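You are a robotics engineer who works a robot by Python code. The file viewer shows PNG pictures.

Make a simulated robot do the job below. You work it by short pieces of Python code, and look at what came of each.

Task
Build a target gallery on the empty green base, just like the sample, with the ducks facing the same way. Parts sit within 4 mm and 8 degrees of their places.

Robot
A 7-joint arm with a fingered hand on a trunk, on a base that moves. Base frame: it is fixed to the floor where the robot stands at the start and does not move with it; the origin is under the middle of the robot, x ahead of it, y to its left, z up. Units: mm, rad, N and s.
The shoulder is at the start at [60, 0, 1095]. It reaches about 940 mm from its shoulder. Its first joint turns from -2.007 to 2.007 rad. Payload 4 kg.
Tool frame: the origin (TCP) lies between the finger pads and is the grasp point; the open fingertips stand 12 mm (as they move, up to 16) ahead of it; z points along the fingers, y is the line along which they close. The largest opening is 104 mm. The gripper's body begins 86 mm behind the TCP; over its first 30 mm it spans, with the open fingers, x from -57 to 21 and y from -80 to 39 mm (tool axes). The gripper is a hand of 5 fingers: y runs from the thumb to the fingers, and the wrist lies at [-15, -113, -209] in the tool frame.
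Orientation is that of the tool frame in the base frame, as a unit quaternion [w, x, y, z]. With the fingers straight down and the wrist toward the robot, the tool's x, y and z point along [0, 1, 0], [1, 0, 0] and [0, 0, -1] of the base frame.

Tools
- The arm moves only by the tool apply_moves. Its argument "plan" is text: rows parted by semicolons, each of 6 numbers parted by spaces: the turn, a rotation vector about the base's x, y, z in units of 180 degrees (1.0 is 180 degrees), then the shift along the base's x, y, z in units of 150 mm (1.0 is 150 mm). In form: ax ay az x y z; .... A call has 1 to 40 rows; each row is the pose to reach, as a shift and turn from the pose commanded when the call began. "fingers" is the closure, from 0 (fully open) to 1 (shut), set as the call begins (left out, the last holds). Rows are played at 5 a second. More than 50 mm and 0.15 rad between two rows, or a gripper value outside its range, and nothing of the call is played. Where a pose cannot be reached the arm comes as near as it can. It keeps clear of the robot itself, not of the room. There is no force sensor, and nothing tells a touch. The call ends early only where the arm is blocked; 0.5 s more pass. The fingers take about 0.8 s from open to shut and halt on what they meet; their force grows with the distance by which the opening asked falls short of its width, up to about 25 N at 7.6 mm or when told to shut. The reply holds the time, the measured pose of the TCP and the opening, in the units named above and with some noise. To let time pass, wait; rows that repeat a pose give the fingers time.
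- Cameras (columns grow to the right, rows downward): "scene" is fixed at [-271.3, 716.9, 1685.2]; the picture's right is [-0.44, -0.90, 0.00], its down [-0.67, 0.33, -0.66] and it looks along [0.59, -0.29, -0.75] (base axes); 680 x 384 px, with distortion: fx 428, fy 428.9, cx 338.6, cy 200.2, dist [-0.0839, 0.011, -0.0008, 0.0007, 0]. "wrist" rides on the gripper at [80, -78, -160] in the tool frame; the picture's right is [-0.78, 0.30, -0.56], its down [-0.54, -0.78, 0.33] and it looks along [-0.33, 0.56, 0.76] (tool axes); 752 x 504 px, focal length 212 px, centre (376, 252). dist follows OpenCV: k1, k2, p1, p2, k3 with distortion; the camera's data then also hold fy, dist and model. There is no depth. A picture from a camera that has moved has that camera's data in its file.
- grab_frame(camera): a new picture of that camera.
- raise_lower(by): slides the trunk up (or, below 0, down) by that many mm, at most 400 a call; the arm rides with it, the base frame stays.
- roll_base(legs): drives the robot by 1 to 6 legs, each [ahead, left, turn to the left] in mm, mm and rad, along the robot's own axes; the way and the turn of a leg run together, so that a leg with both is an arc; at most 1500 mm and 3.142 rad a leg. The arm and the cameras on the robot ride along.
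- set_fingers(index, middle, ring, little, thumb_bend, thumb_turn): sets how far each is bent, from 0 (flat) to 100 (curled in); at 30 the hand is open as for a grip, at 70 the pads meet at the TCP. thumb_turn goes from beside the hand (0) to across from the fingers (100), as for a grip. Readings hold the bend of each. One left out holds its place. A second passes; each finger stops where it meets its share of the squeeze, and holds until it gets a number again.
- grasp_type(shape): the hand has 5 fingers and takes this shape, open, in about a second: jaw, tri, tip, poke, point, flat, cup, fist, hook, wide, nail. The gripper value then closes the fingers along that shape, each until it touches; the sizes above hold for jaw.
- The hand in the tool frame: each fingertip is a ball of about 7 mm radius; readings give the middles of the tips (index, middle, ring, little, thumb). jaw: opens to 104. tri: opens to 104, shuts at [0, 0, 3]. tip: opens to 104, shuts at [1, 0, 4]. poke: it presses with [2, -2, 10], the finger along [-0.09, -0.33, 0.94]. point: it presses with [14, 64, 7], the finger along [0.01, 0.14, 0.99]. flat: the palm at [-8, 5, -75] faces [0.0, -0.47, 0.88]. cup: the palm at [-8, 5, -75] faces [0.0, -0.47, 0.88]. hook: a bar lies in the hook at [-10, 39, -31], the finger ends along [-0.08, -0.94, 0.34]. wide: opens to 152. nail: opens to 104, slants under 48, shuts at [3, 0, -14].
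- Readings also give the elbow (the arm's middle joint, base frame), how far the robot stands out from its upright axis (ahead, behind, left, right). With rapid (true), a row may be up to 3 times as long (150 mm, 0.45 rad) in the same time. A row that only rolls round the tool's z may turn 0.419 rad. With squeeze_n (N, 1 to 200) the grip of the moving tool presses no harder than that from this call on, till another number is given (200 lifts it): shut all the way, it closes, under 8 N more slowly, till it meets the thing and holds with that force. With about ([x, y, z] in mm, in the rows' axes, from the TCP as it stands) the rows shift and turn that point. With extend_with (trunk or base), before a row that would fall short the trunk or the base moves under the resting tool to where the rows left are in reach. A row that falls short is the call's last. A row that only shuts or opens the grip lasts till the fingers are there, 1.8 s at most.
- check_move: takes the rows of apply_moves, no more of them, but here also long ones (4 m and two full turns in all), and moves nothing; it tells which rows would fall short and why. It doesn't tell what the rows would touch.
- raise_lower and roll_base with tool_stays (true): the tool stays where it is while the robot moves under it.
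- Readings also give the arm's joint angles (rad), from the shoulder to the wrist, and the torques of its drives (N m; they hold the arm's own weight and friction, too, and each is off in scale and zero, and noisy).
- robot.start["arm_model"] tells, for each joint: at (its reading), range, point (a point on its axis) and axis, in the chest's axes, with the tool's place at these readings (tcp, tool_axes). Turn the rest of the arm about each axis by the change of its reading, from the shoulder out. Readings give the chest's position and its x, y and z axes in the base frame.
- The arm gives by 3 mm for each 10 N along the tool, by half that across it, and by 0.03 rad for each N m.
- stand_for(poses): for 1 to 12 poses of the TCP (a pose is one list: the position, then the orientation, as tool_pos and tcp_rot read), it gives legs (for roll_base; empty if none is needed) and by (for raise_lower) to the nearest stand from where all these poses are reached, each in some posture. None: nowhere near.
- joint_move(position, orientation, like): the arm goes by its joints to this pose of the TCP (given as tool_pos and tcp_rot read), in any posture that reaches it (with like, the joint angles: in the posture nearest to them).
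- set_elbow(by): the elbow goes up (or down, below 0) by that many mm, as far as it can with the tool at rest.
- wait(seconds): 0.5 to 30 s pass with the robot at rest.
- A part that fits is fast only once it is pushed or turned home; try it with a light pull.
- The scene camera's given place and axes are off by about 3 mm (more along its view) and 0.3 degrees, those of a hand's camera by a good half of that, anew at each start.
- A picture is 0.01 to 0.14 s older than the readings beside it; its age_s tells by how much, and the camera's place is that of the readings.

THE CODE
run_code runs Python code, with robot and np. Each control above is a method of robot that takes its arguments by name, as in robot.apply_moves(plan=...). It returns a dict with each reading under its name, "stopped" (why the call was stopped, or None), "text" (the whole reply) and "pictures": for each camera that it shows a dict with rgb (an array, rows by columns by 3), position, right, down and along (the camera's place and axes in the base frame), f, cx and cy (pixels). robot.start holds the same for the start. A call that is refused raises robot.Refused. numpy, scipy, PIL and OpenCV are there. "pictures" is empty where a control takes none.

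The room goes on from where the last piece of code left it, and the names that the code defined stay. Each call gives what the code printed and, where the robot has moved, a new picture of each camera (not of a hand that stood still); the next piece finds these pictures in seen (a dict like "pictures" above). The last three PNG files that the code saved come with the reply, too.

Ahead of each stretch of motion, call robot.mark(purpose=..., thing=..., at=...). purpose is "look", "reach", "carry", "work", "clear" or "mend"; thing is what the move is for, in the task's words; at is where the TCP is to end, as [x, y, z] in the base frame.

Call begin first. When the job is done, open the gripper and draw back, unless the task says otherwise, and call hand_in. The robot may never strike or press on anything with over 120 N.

Request:
begin()

```text
The code runs in /workdir/runs/start0.
t: 0.0
tool_pos: [449.5, -135.0, 1085.1]
tcp_rot: [0.0, 0.707, 0.707, 0.0]
grip_width: 103.9
shape: jaw
bend: [30.0, 30.0, 30.0, 30.0, 30.0, 97.0]
fingertips: [[5.6, 58.0, 2.2], [-11.6, 59.1, 4.9], [-27.8, 59.4, -0.2], [-43.2, 56.6, -19.5], [0.0, -58.8, 1.9]]
joint angles: [1.948, 0.417, 1.717, 2.016, -0.374, 0.579, -0.103]
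joint torques: [0.51, -5.24, 2.46, -7.09, 0.02, -0.93, -0.01]
elbow: [4.7, -130.2, 1411.9]
trunk travel left (down, up): [-675.0, 315.0]
robot x, y, heading: [-3.2, 2.5, 0.004]
stands out: [526.0, 276.0, 276.0, 276.0]
chest position: [-0.3, -0.4, 1095.0]
chest axes: [[1.0, 0.0, -0.0005], [0.0, 1.0, 0.0001], [0.0005, -0.0001, 1.0]]
at 0 s; pictures: scene, wrist
```

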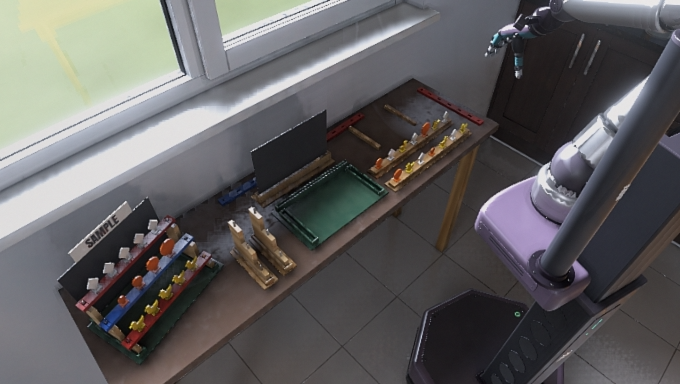

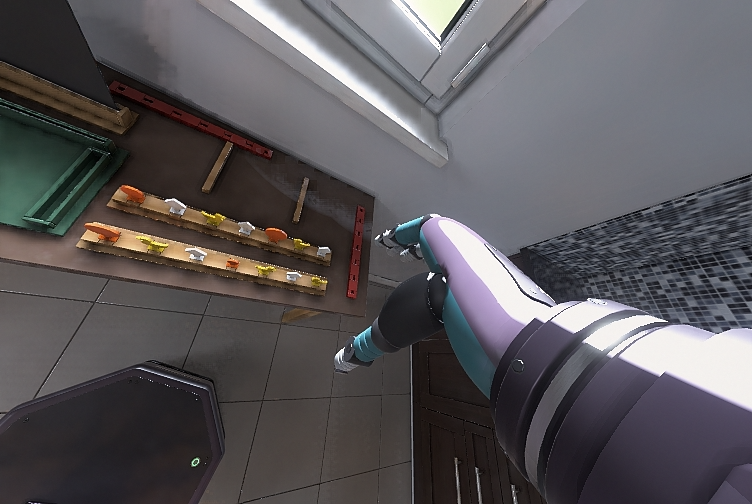

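```python
import cv2, numpy as np, json, time
from PIL import Image
print(robot.start.keys())
for k,v in robot.start.items():
    if k!='pictures': print(k, v)
for k,p in robot.start['pictures'].items():
    print(k,{a:(b if a!='rgb' else b.shape) for a,b in p.items()})
def crop(rgb,box,s,name):
    x0,y0,x1,y1=box
    im=cv2.resize(np.ascontiguousarray(rgb[y0:y1,x0:x1]),None,fx=s,fy=s,interpolation=cv2.INTER_CUBIC)
    Image.fromarray(im).save(name)
S0=robot.start['pictures']['scene']; W0=robot.start['pictures']['wrist']
crop(S0['rgb'],(50,180,240,384),6,'a.png')
crop(S0['rgb'],(205,95,400,300),6,'b.png')
crop(S0['rgb'],(315,70,505,210),7,'c.png')
```

```text
dict_keys(['stopped', 'text', 't', 'tool_pos', 'tcp_rot', 'grip_width', 'shape', 'bend', 'fingertips', 'joint angles', 'joint torques', 'elbow', 'trunk travel left (down, up)', 'robot x, y, heading', 'stands out', 'chest position', 'chest axes', 'pictures', 'arm_model'])
stopped None
text t: 0.0
tool_pos: [449.5, -135.0, 1085.1]
tcp_rot: [0.0, 0.707, 0.707, 0.0]
grip_width: 103.9
shape: jaw
bend: [30.0, 30.0, 30.0, 30.0, 30.0, 97.0]
fingertips: [[5.6, 58.0, 2.2], [-11.6, 59.1, 4.9], [-27.8, 59.4, -0.2], [-43.2, 56.6, -19.5], [0.0, -58.8, 1.9]]
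joint angles: [1.948, 0.417, 1.717, 2.016, -0.374, 0.579, -0.103]
joint torques: [0.51, -5.24, 2.46, -7.09, 0.02, -0.93, -0.01]
elbow: [4.7, -130.2, 1411.9]
trunk travel left (down, up): [-675.0, 315.0]
robot x, y, heading: [-3.2, 2.5, 0.004]
stands out: [526.0, 276.0, 276.0, 276.0]
chest position: [-0.3, -0.4, 1095.0]
chest axes: [[1.0, 0.0, -0.0005], [0.0, 1.0, 0.0001], [0.0005, -0.0001, 1.0]]
t 0.0
tool_pos [449.5, -135.0, 1085.1]
tcp_rot [0.0, 0.707, 0.707, 0.0]
grip_width 103.9
shape jaw
bend [30.0, 30.0, 30.0, 30.0, 30.0, 97.0]
fingertips [[5.6, 58.0, 2.2], [-11.6, 59.1, 4.9], [-27.8, 59.4, -0.2], [-43.2, 56.6, -19.5], [0.0, -58.8, 1.9]]
joint angles [1.948, 0.417, 1.717, 2.016, -0.374, 0.579, -0.103]
joint torques [0.51, -5.24, 2.46, -7.09, 0.02, -0.93, -0.01]
elbow [4.7, -130.2, 1411.9]
trunk travel left (down, up) [-675.0, 315.0]
robot x, y, heading [-3.2, 2.5, 0.004]
stands out [526.0, 276.0, 276.0, 276.0]
chest position [-0.3, -0.4, 1095.0]
chest axes [[1.0, 0.0, -0.0005], [0.0, 1.0, 0.0001], [0.0005, -0.0001, 1.0]]
arm_model {'at': [1.94849, 0.41644, 1.71671, 2.01603, -0.3735, 0.57927, -0.1035], 'range': [[-1.95477, 1.95477], [-0.31416, 2.70526], [-2.56563, 2.56563], [0.03491, 2.6529], [-2.86234, 2.86234], [-2.00713, 2.00713], [-3.00197, 3.00197]], 'point': [[59.5, 0.1, -99.9], [59.4, 0.1, 0.1], [43.7, -39.4, 96.2], [7.1, -131.5, 320.2], [112.2, -137.7, 282.1], [335.6, -151.0, 201.1], [377.7, -151.0, 145.2]], 'axis': [[0.0005, -0.0001, -1.0], [0.9295, -0.3688, 0.0005], [-0.1496, -0.3759, 0.9145], [0.1983, 0.8947, 0.4002], [0.9386, -0.0558, -0.3404], [0.0817, 0.9947, 0.0621], [0.6021, 0.0004, -0.7984]], 'slides': [False, False, False, False, False, False, False], 'tcp': [449.1, -135.9, -8.1], 'tool_axes': [[-0.0008, 1.0, 0.0], [1.0, 0.0008, 0.0003], [0.0003, 0.0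, -1.0]]}
scene {'position': array([-271.3,  716.9, 1685.2]), 'right': array([-0.441 , -0.8975,  0.    ]), 'down': array([-0.6721,  0.3302, -0.6627]), 'along': array([ 0.5948, -0.2922, -0.7489]), 'f': 428.0, 'cx': 338.6, 'cy': 200.2, 'fy': 428.9, 'dist': array([-0.0839,  0.011 , -0.0008,  0.0007,  0.    ]), 'model': 'radial', 'age_s': 0.027, 'rgb': (384, 680, 3)}
wrist {'position': array([ 372.2,  -55.9, 1245.2]), 'right': array([ 0.2975, -0.7757,  0.5567]), 'down': array([-0.7767, -0.5358, -0.3314]), 'along': array([ 0.5553, -0.3338, -0.7617]), 'f': 212.4, 'cx': 376.0, 'cy': 252.0, 'age_s': 0.039, 'rgb': (504, 752, 3)}
at 0 s; pictures: a.png, b.png, c.png
```

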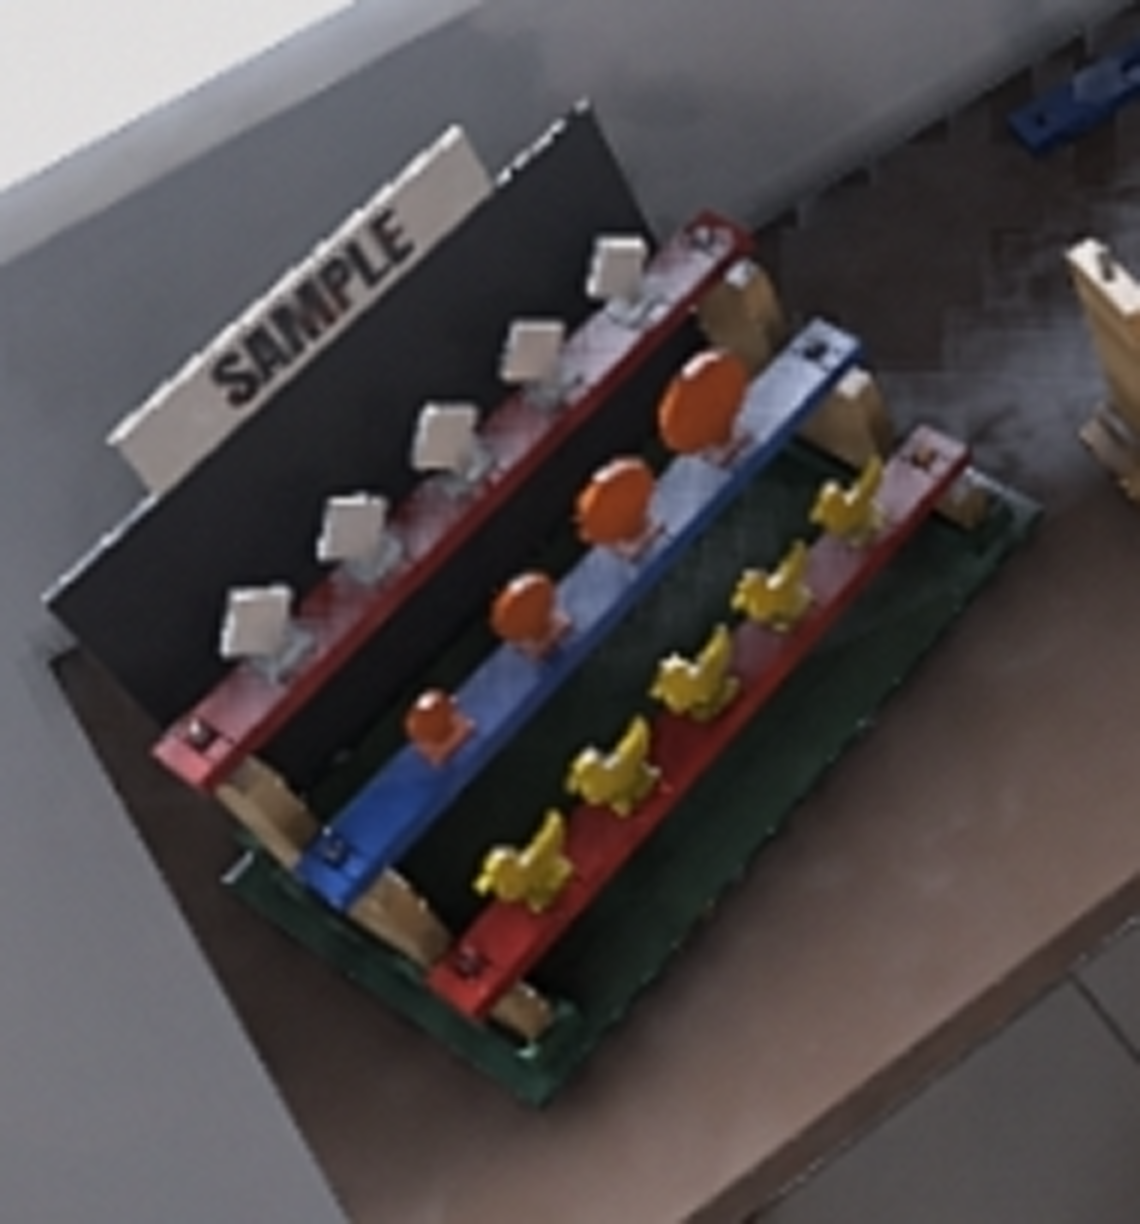

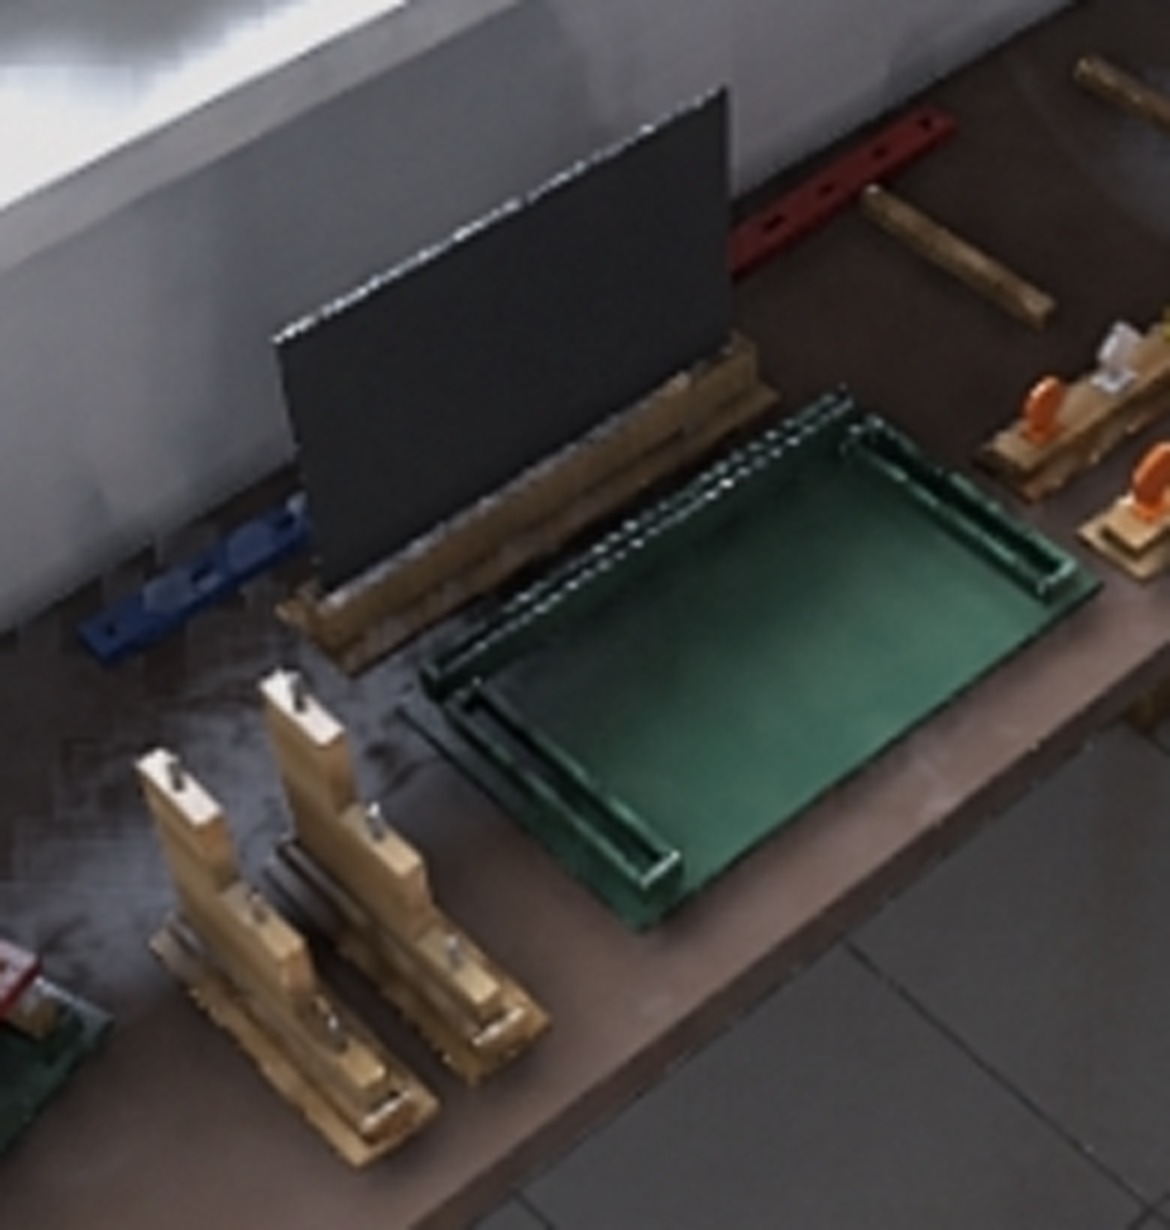

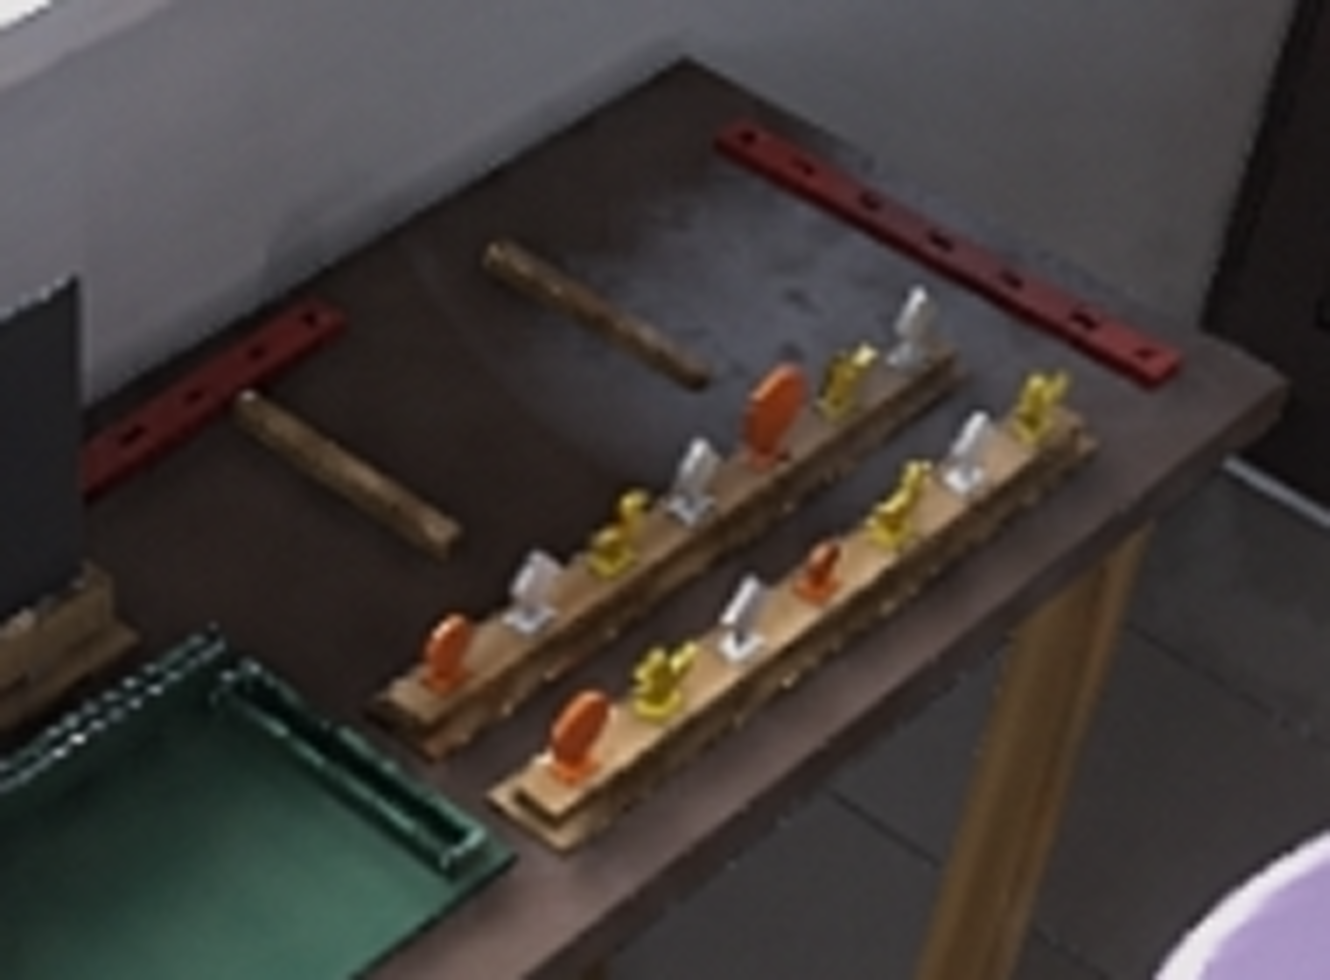

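```python
def avg(cam,n=12):
    acc=[];p=None
    for i in range(n):
        r=robot.grab_frame(camera=cam)
        p=r['pictures'][cam]; acc.append(p['rgb'].astype(np.float32))
    q=dict(p); q['rgb']=np.clip(np.mean(acc,0),0,255).astype(np.uint8); q['f32']=np.mean(acc,0); q['std']=np.std(acc,0).mean()
    return q
S0=avg('scene'); W0=avg('wrist')
print(S0['std'],W0['std'], W0['position'],W0['along'])
def enh(rgb,g=0.7):
    return (255*(rgb/255.0)**g).clip(0,255).astype(np.uint8)
crop(enh(W0['rgb']),(0,60,200,280),6,'a.png')
crop(enh(W0['rgb']),(170,110,390,320),6,'b.png')
crop(enh(S0['rgb']),(40,60,520,384),3,'c.png')
```

```text
0.71695215 3.8307314 [ 372.2  -55.9 1245.2] [ 0.5553 -0.3338 -0.7617]
at 0 s; pictures: a.png, b.png, c.png
```

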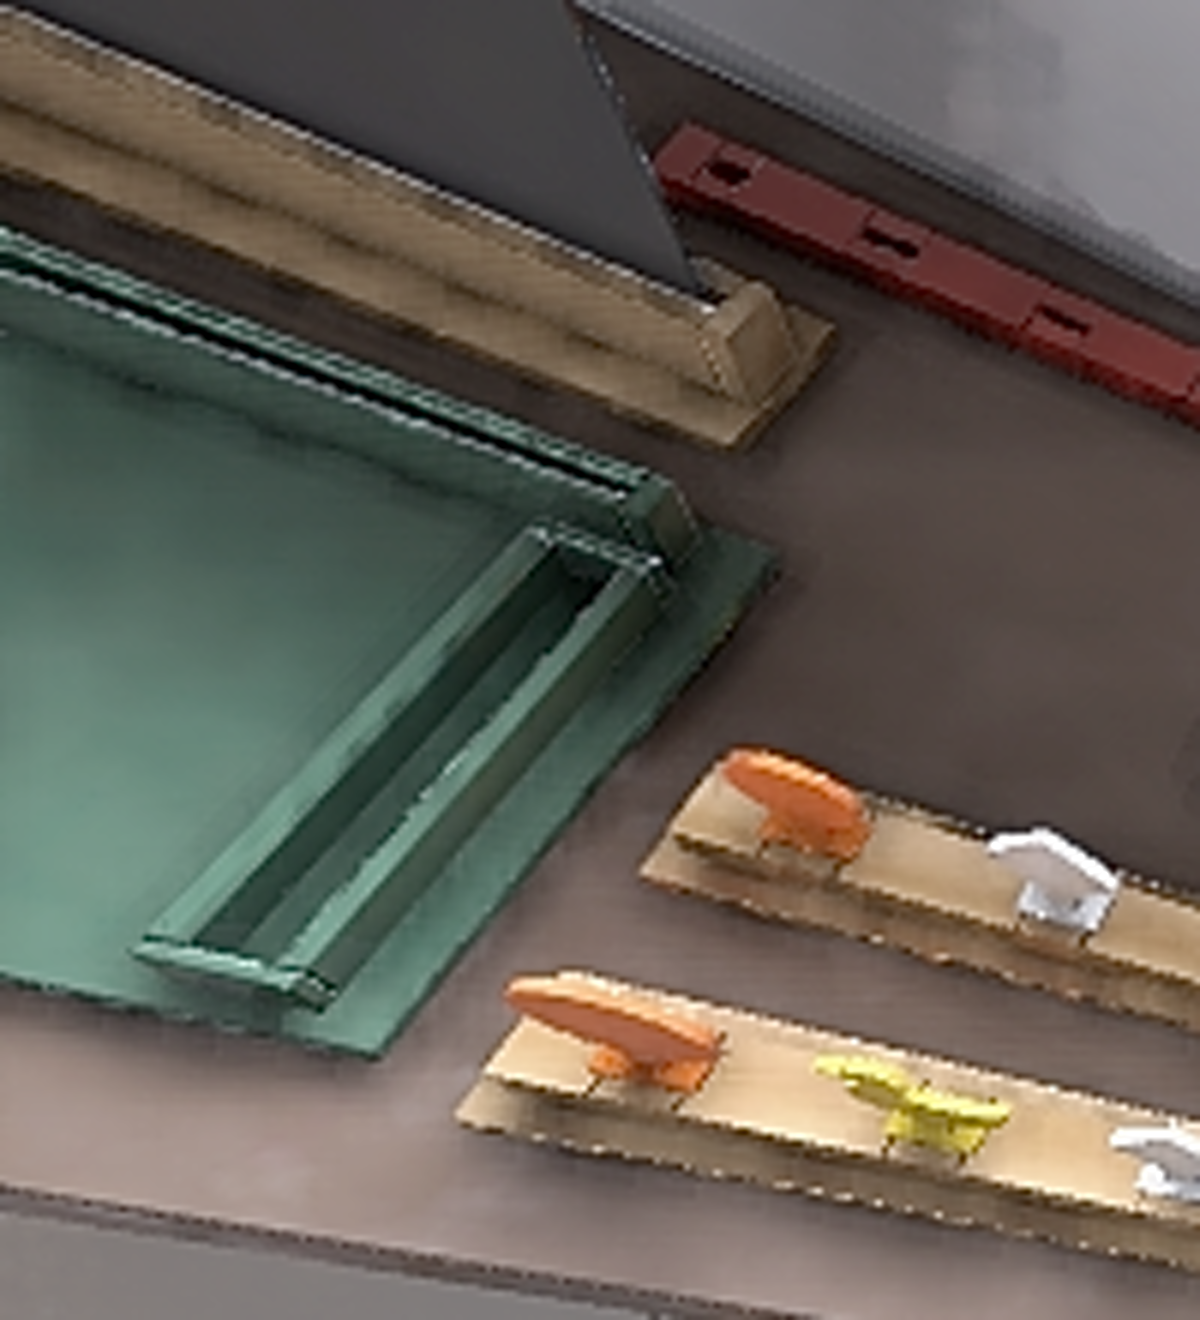

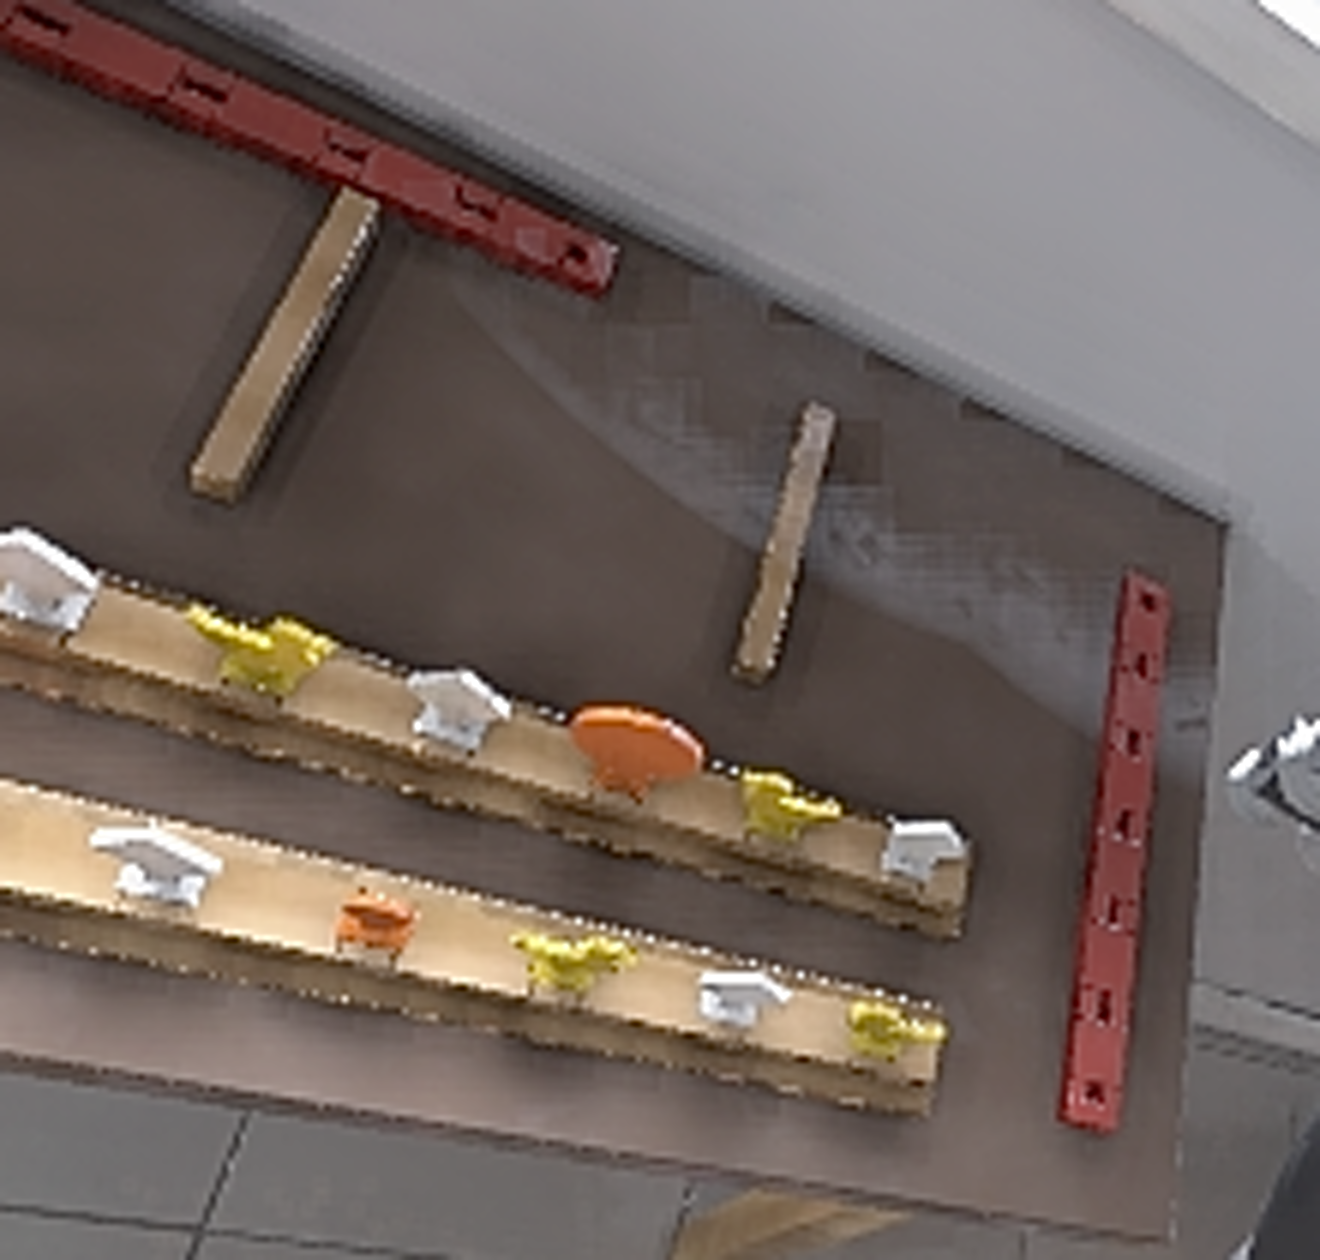

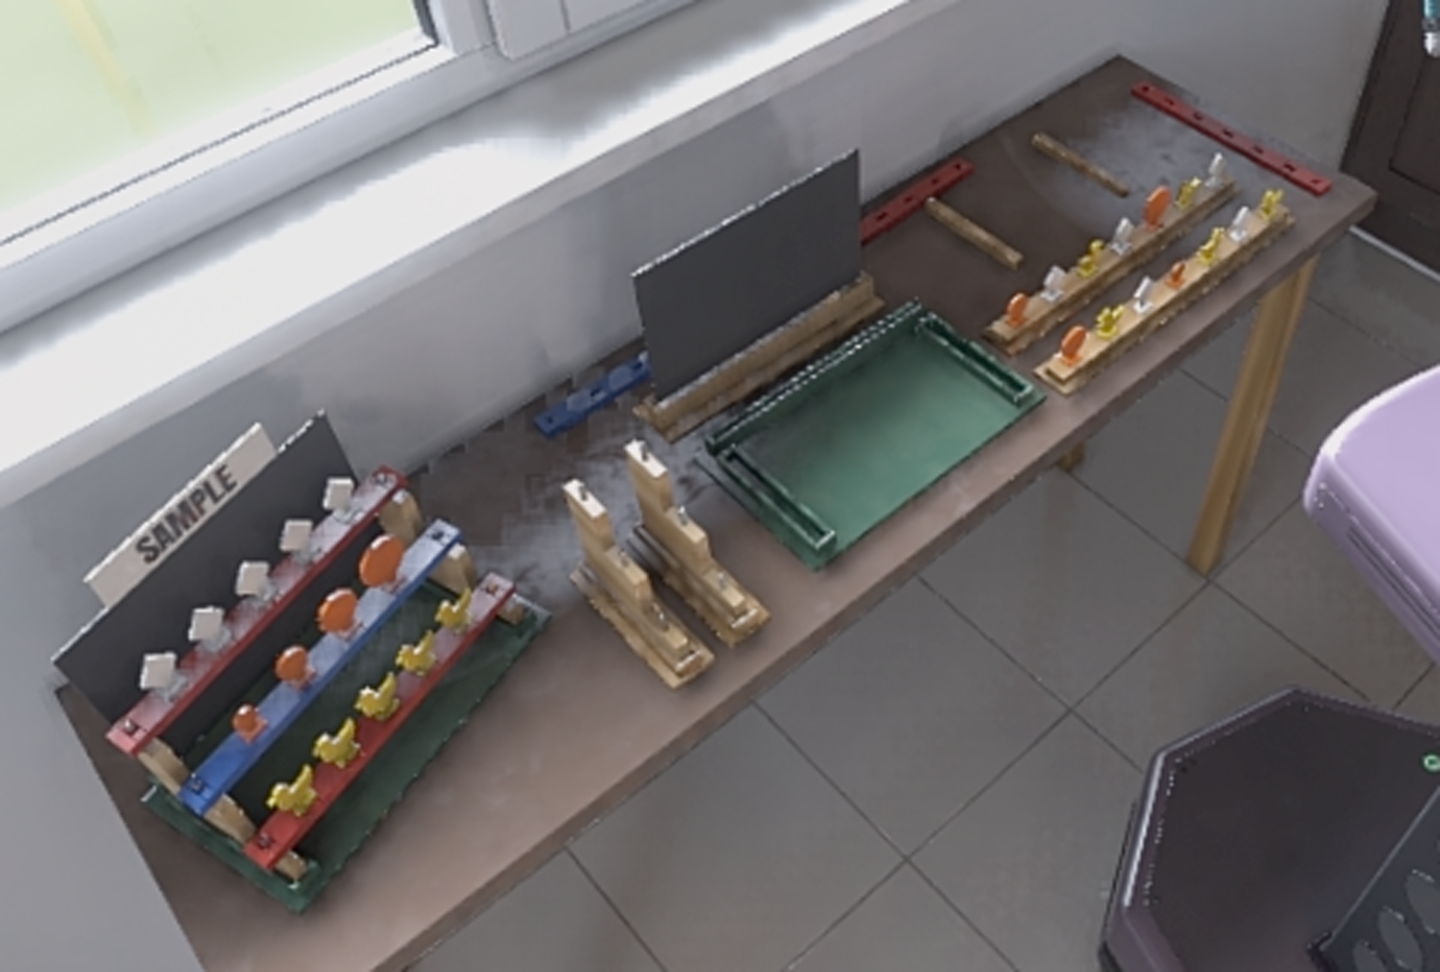

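```python
from scipy.spatial.transform import Rotation as Rot
from scipy.optimize import least_squares
np.set_printoptions(precision=2,suppress=True,linewidth=160)
def camR(c):
    R=np.array([c['right'],c['down'],c['along']],float)
    u,s,vt=np.linalg.svd(R); return u@vt
def camK(c): return np.array([[c['f'],0,c['cx']],[0,c.get('fy',c['f']),c['cy']],[0,0,1.]])
def proj(c,P):
    P=np.asarray(P,float); sh=P.shape[:-1]; P=P.reshape(-1,3)
    q=(P-c['position'])@camR(c).T
    z=np.maximum(q[:,2],1e-3)
    x=q[:,0]/z; y=q[:,1]/z
    if 'dist' in c:
        k1,k2,p1,p2,k3=c['dist']; r2=x*x+y*y; g=1+k1*r2+k2*r2**2+k3*r2**3
        x,y=x*g+2*p1*x*y+p2*(r2+2*x*x), y*g+p1*(r2+2*y*y)+2*p2*x*y
    return np.stack([c['f']*x+c['cx'],c.get('fy',c['f'])*y+c['cy']],-1).reshape(sh+(2,))
def ray(c,uv):
    uv=np.asarray(uv,float)
    if 'dist' in c:
        n=cv2.undistortPoints(uv.reshape(1,1,2),camK(c),np.array(c['dist'],float)).ravel()
    else: n=np.array([(uv[0]-c['cx'])/c['f'],(uv[1]-c['cy'])/c['f']])
    d=camR(c).T@np.array([n[0],n[1],1.]); return d/np.linalg.norm(d)
def onz(c,uv,z):
    d=ray(c,uv); return c['position']+d*(z-c['position'][2])/d[2]
def onplane(c,uv,p0,n):
    d=ray(c,uv); n=np.asarray(n,float); return c['position']+d*((np.asarray(p0)-c['position'])@n)/(d@n)
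def tri(obs):
    A=np.zeros((3,3));b=np.zeros(3)
    for c,uv in obs:
        d=ray(c,uv); M=np.eye(3)-np.outer(d,d); A+=M; b+=M@c['position']
    P=np.linalg.solve(A,b)
    return P,[float(np.linalg.norm(proj(c,P)-uv).round(2)) for c,uv in obs]
def cp(box,s,x,y): return np.array([box[0]+(x+0.5)/s-0.5,box[1]+(y+0.5)/s-0.5])
sb=lambda x,y:cp((205,95),6,x,y); sc=lambda x,y:cp((315,70),7,x,y); sa=lambda x,y:cp((50,180),6,x,y)
wa=lambda x,y:cp((0,60),6,x,y); wb=lambda x,y:cp((170,110),6,x,y)
for n,a,b in [('table far right',sc(685,57),wb(1228,522)),('table near right',sc(1288,380),wb(1172,1240)),('base near right',sb(1102,583),wa(380,1055)),
  ('rail end hole',sc(748,137),wb(1148,600)),('rail end hole2',sc(1143,354),wb(1092,1090)),('rail2 hole',sc(310,319),wb(573,253)),('panel stand corner',sb(780,397),wa(730,447)),
  ('rack1 corner',sc(565,852),wa(455,1117))]:
    print(n,tri([(S0,a),(W0,b)]))
```

```text
table far right (array([ 919.29, -191.92,  752.23]), [0.12, 0.14])
table near right (array([ 540.4 , -306.52,  754.29]), [0.11, 0.14])
base near right (array([428.13, 210.  , 759.94]), [0.25, 0.49])
rail end hole (array([ 823.14, -168.3 ,  764.09]), [0.03, 0.04])
rail end hole2 (array([ 577.1 , -240.88,  766.07]), [0.33, 0.45])
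rail2 hole (array([785.1 , 118.65, 763.27]), [0.14, 0.2])
panel stand corner (array([618.55, 293.63, 758.49]), [0.09, 0.15])
rack1 corner (array([421.85, 190.2 , 759.21]), [0.02, 0.04])
at 0 s; pictures: none, as the robot has not moved
```

```python
TH=np.radians(16.8)
U=np.array([np.cos(TH),np.sin(TH),0]);V=np.array([-np.sin(TH),np.cos(TH),0]);Z=np.array([0,0,1.])
RT=np.stack([U,V,Z],1)
def t2b(p): return np.asarray(p,float)@RT.T
def b2t(p): return np.asarray(p,float)@RT
def ortho(c,z,urng,vrng,s,name=None,grid=50,g=0.7,ret=False):
    # picture: up = +u, left = +v
    us=urng[1]-(np.arange(int((urng[1]-urng[0])*s))+.5)/s; vs=vrng[1]-(np.arange(int((vrng[1]-vrng[0])*s))+.5)/s
    UU,VV=np.meshgrid(us,vs,indexing='ij')
    uv=proj(c,t2b(np.stack([UU,VV,np.full_like(UU,z)],-1))).astype(np.float32)
    im=cv2.remap(enh(c['rgb'],g),uv[...,0],uv[...,1],cv2.INTER_CUBIC)
    if grid:
        ov=im.copy()
        for u in range(int(np.ceil(urng[0]/grid))*grid,int(urng[1])+1,grid):
            y=int((urng[1]-u)*s); cv2.line(ov,(0,y),(im.shape[1],y),(0,255,255),1); cv2.putText(im,str(u),(2,y-2),0,0.45,(0,255,255),1);cv2.putText(ov,str(u),(2,y-2),0,0.45,(0,255,255),1)
        for v in range(int(np.ceil(vrng[0]/grid))*grid,int(vrng[1])+1,grid):
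            x=int((vrng[1]-v)*s); cv2.line(ov,(x,0),(x,im.shape[0]),(0,255,255),1); cv2.putText(im,str(v),(x+2,12),0,0.45,(0,255,255),1);cv2.putText(ov,str(v),(x+2,12),0,0.45,(0,255,255),1)
        im=cv2.addWeighted(im,0.7,ov,0.3,0)
    if name: Image.fromarray(im).save(name)
    if ret: return im
ortho(S0,757,(380,900),(-500,1150),1.1,'a.png')
ortho(W0,757,(380,900),(-500,400),1.8,'b.png')
```

```text
at 0 s; pictures: a.png, b.png
```

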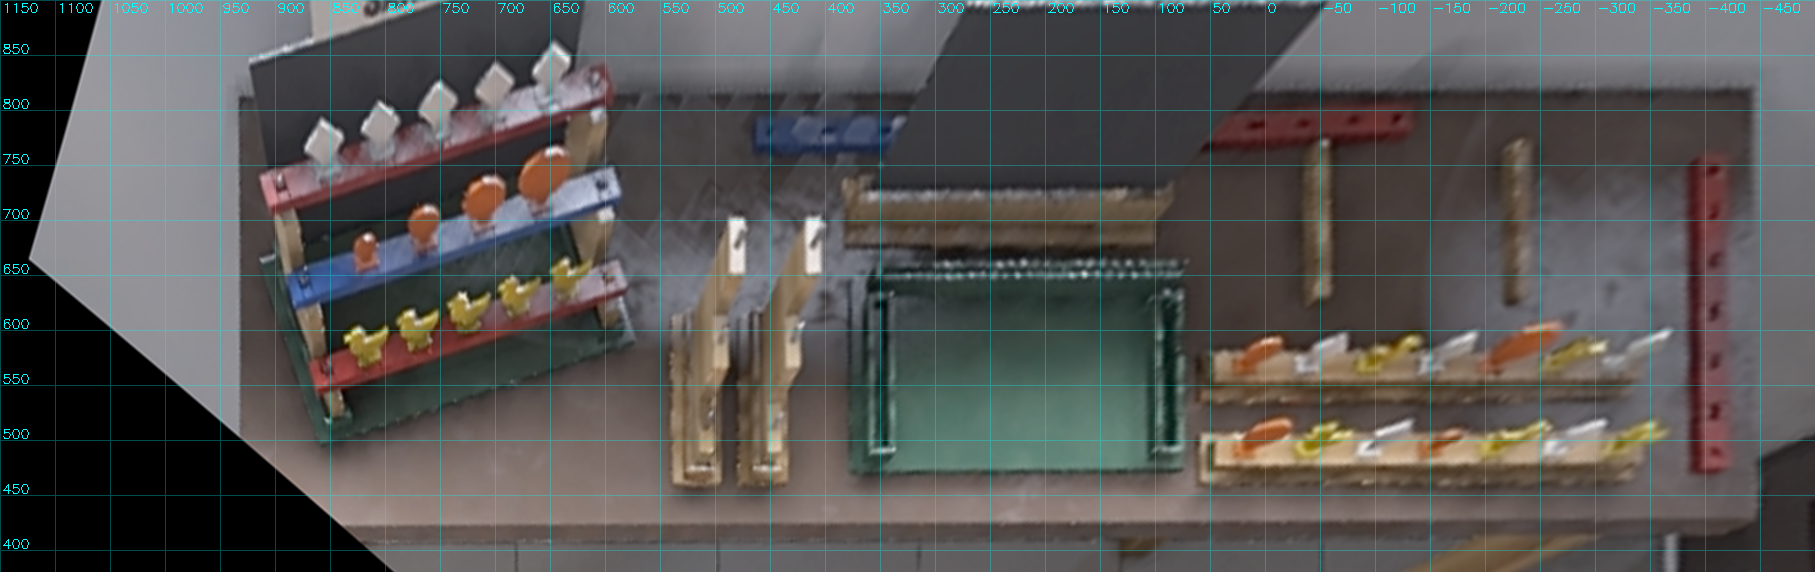

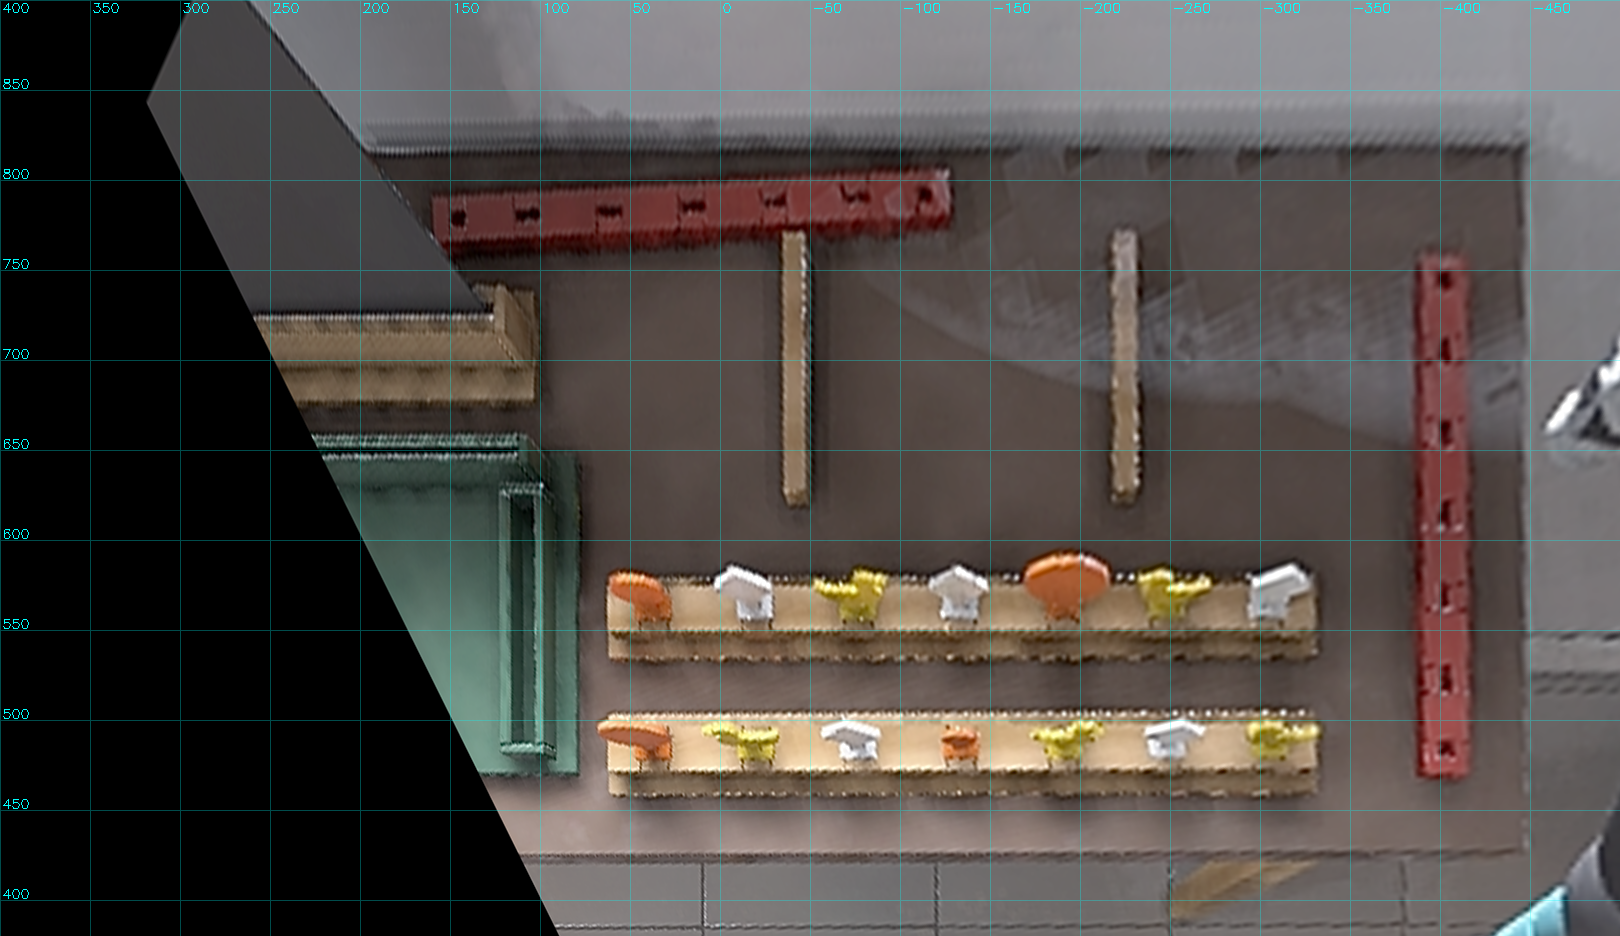

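```python
crop(enh(S0['rgb'],0.9),(340,0,540,130),6,'a.png')
crop(enh(W0['rgb'],0.9),(340,0,560,200),6,'b.png')
crop(enh(W0['rgb'],0.7),(320,180,560,400),5,'c.png')
```

```text
at 0 s; pictures: a.png, b.png, c.png
```

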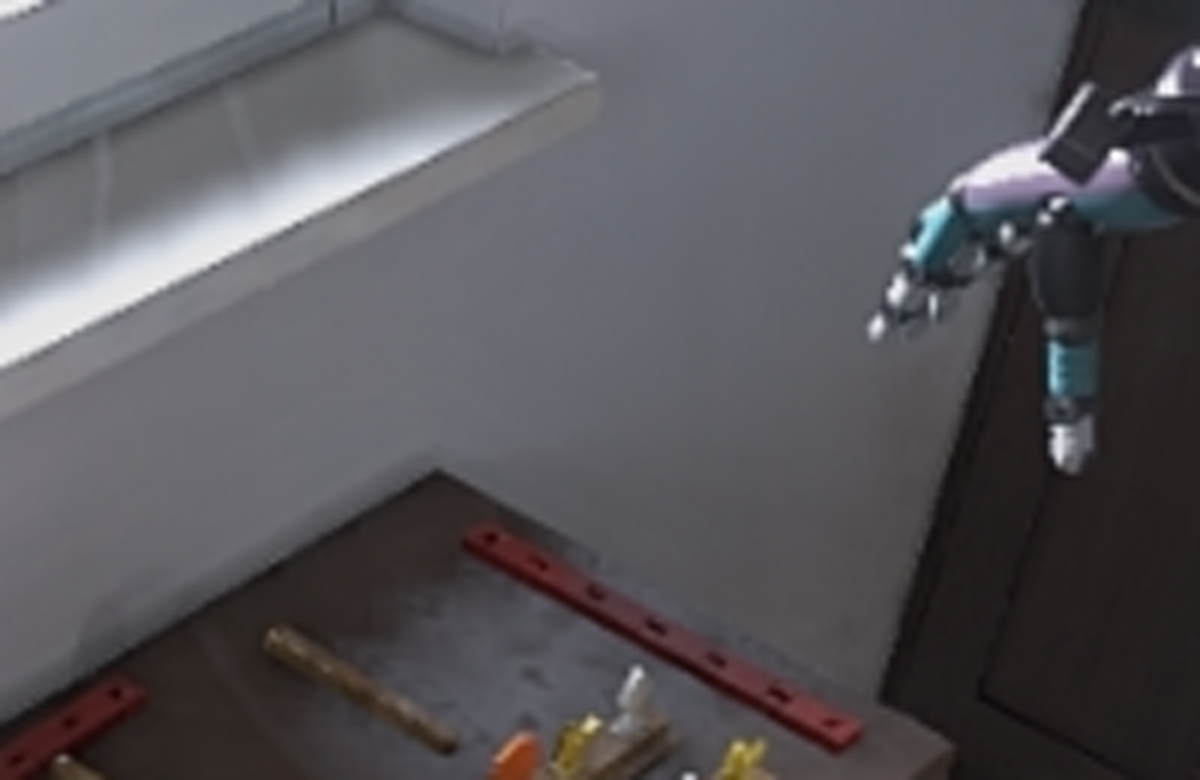

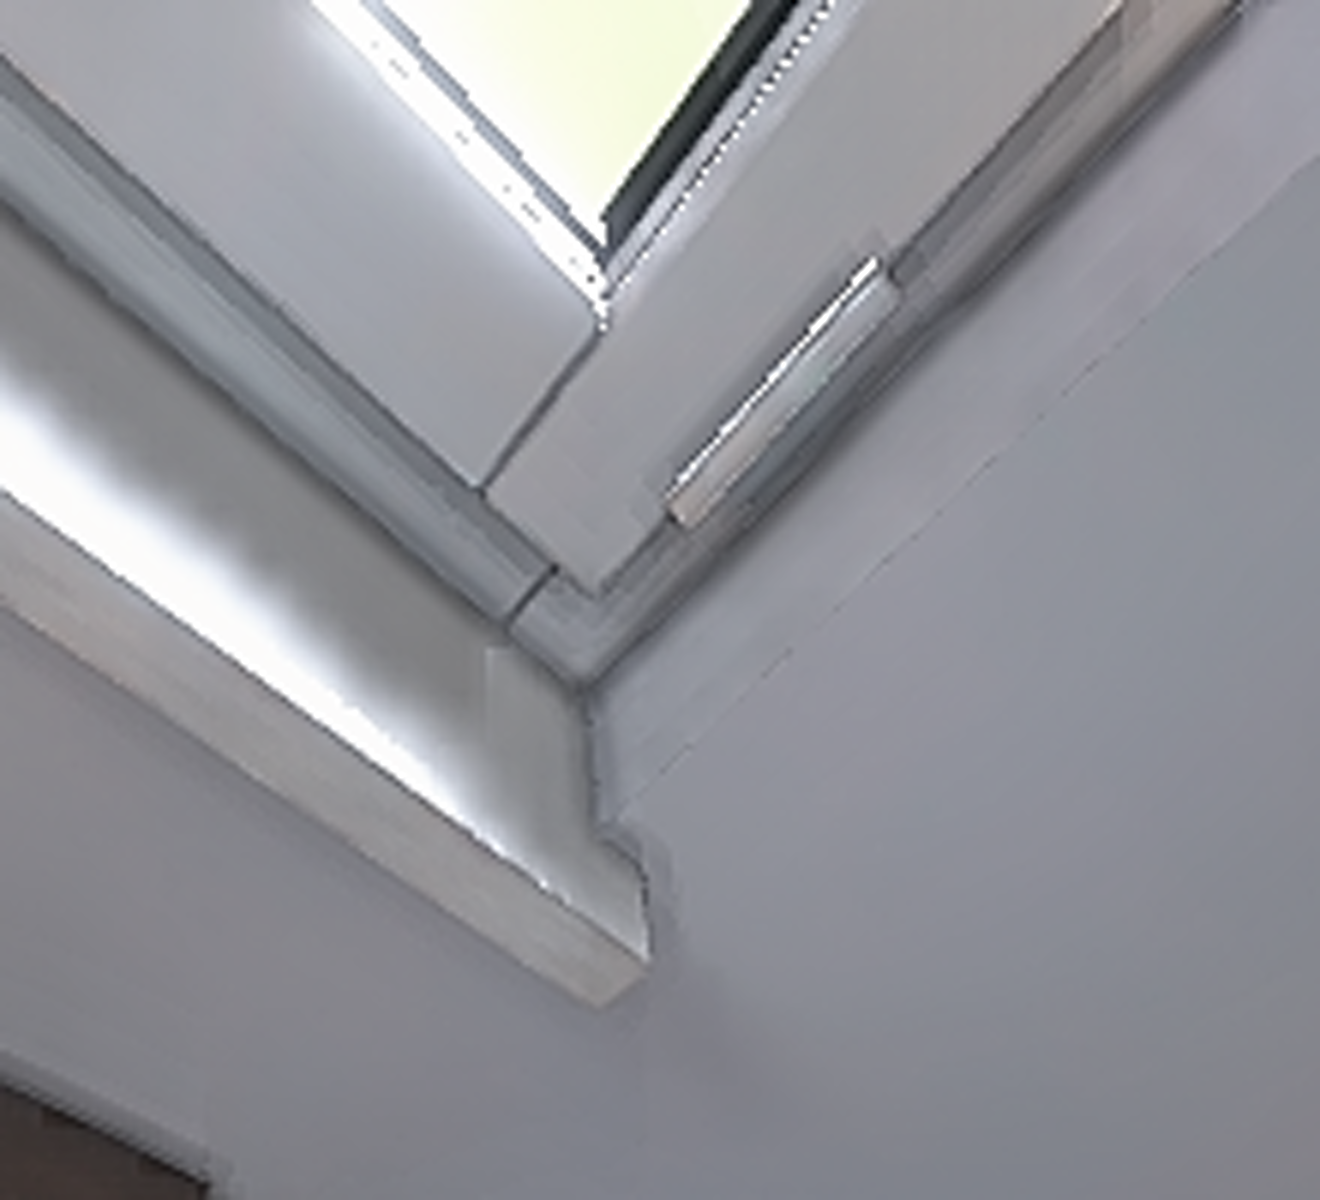

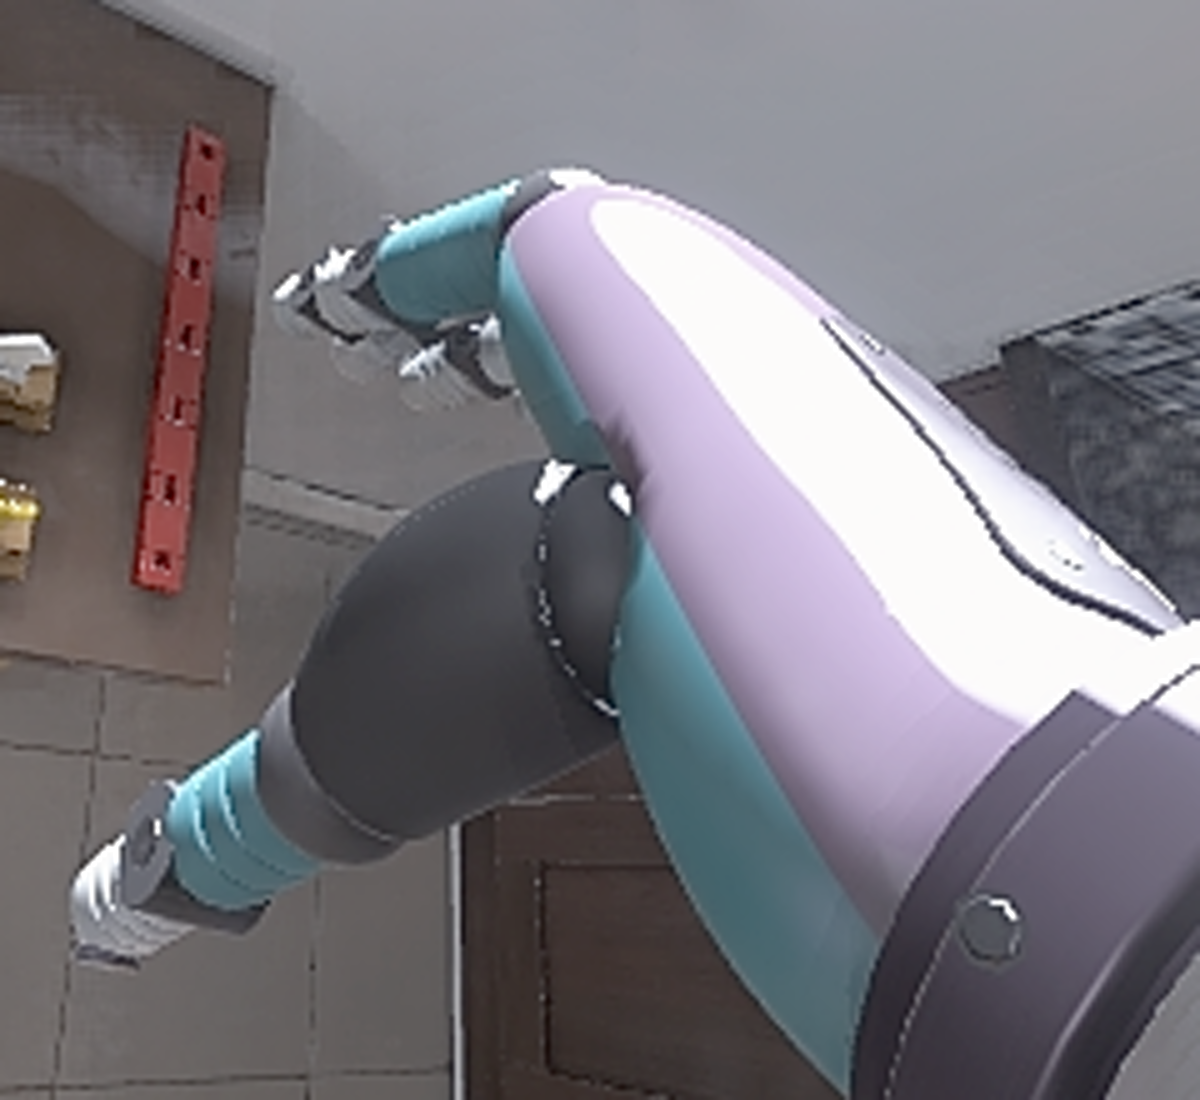

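```python
s1=lambda x,y:cp((340,0),6,x,y)
def trit(obs):
    P,e=tri(obs); return b2t(P),e
print('sill top corner',trit([(S0,s1(597,73)),(W0,s1(650,962))]))
print('sill low corner',trit([(S0,s1(600,116)),(W0,s1(600,1008))]))
print('sill at wall',trit([(S0,s1(535,46)),(W0,s1(638,856))]))
def onu(c,uv,u): return b2t(onplane(c,uv,U*u,U))
def onv(c,uv,v): return b2t(onplane(c,uv,V*v,V))
def onzt(c,uv,z): return b2t(onz(c,uv,z))
for u in (703,707,711):
    print('panel top',onu(S0,sb(277,342),u),onu(S0,sb(724,90),u),'bottom',onu(S0,sb(323,590),u),onu(S0,sb(733,338),u))
for v in (515,455):
    pass
print('side L', [onv(S0,sb(*p),518) for p in [(150,758),(210,820),(172,765),(290,940),(385,1075)]])
print('side R', [onv(S0,sb(*p),458) for p in [(275,680),(332,738),(296,680),(418,860),(497,990)]])
def ortho_v(c,v,urng,zrng,s,name,grid=20):
    us=urng[1]-(np.arange(int((urng[1]-urng[0])*s))+.5)/s; zs=zrng[1]-(np.arange(int((zrng[1]-zrng[0])*s))+.5)/s
    ZZ,UU=np.meshgrid(zs,us,indexing='ij')
    uv=proj(c,t2b(np.stack([UU,np.full_like(UU,v),ZZ],-1))).astype(np.float32)
    im=cv2.remap(enh(c['rgb']),uv[...,0],uv[...,1],cv2.INTER_CUBIC); ov=im.copy()
    for z in range(int(np.ceil(zrng[0]/grid))*grid,int(zrng[1])+1,grid):
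        y=int((zrng[1]-z)*s); cv2.line(ov,(0,y),(im.shape[1],y),(0,255,255),1); [cv2.putText(i,str(z),(2,y-2),0,0.45,(0,255,255),1) for i in (im,ov)]
    for u in range(int(np.ceil(urng[0]/grid))*grid,int(urng[1])+1,grid):
        x=int((urng[1]-u)*s); cv2.line(ov,(x,0),(x,im.shape[0]),(0,255,255),1); [cv2.putText(i,str(u),(x+2,12),0,0.45,(0,255,255),1) for i in (im,ov)]
    Image.fromarray(cv2.addWeighted(im,0.7,ov,0.3,0)).save(name)
def ortho_u(c,u,vrng,zrng,s,name,grid=20,ret=False):
    vs=vrng[1]-(np.arange(int((vrng[1]-vrng[0])*s))+.5)/s; zs=zrng[1]-(np.arange(int((zrng[1]-zrng[0])*s))+.5)/s
    ZZ,VV=np.meshgrid(zs,vs,indexing='ij')
    uv=proj(c,t2b(np.stack([np.full_like(VV,u),VV,ZZ],-1))).astype(np.float32)
    im=cv2.remap(enh(c['rgb']),uv[...,0],uv[...,1],cv2.INTER_CUBIC); ov=im.copy()
    for z in range(int(np.ceil(zrng[0]/grid))*grid,int(zrng[1])+1,grid):
        y=int((zrng[1]-z)*s); cv2.line(ov,(0,y),(im.shape[1],y),(0,255,255),1); [cv2.putText(i,str(z),(2,y-2),0,0.45,(0,255,255),1) for i in (im,ov)]
    for v in range(int(np.ceil(vrng[0]/grid))*grid,int(vrng[1])+1,grid):
        x=int((vrng[1]-v)*s); cv2.line(ov,(x,0),(x,im.shape[0]),(0,255,255),1); [cv2.putText(i,str(v),(x+2,12),0,0.45,(0,255,255),1) for i in (im,ov)]
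    im=cv2.addWeighted(im,0.7,ov,0.3,0)
    if name: Image.fromarray(im).save(name)
    if ret: return im
ortho(S0,757,(440,840),(380,950),3,'a.png',grid=20)
crop(enh(S0['rgb']),(215,195,310,300),12,'b.png')
```

```text
sill top corner (array([ 781.61, -493.06, 1020.79]), [0.01, 0.01])
sill low corner (array([ 770.46, -486.9 ,  999.76]), [0.18, 0.26])
sill at wall (array([ 812.05, -470.64, 1034.76]), [0.43, 0.65])
panel top [703.   370.62 945.6 ] [703.   113.01 946.78] bottom [703.   372.86 789.82] [703.   111.54 788.7 ]
panel top [707.   368.53 941.69] [707.   109.56 942.87] bottom [707.   370.79 785.08] [707.   108.08 783.95]
panel top [711.   366.44 937.77] [711.   106.11 938.96] bottom [711.   368.71 780.34] [711.   104.62 779.2 ]
side L [array([600.16, 518.  , 879.79]), array([557.15, 518.  , 880.04]), array([579.34, 518.  , 894.41]), array([511.77, 518.  , 845.48]), array([456.25, 518.  , 810.95])]
side R [array([596.67, 458.  , 883.38]), array([557.35, 458.  , 881.03]), array([577.62, 458.  , 899.73]), array([505.86, 458.  , 849.45]), array([461.13, 458.  , 804.75])]
at 0 s; pictures: a.png, b.png
```

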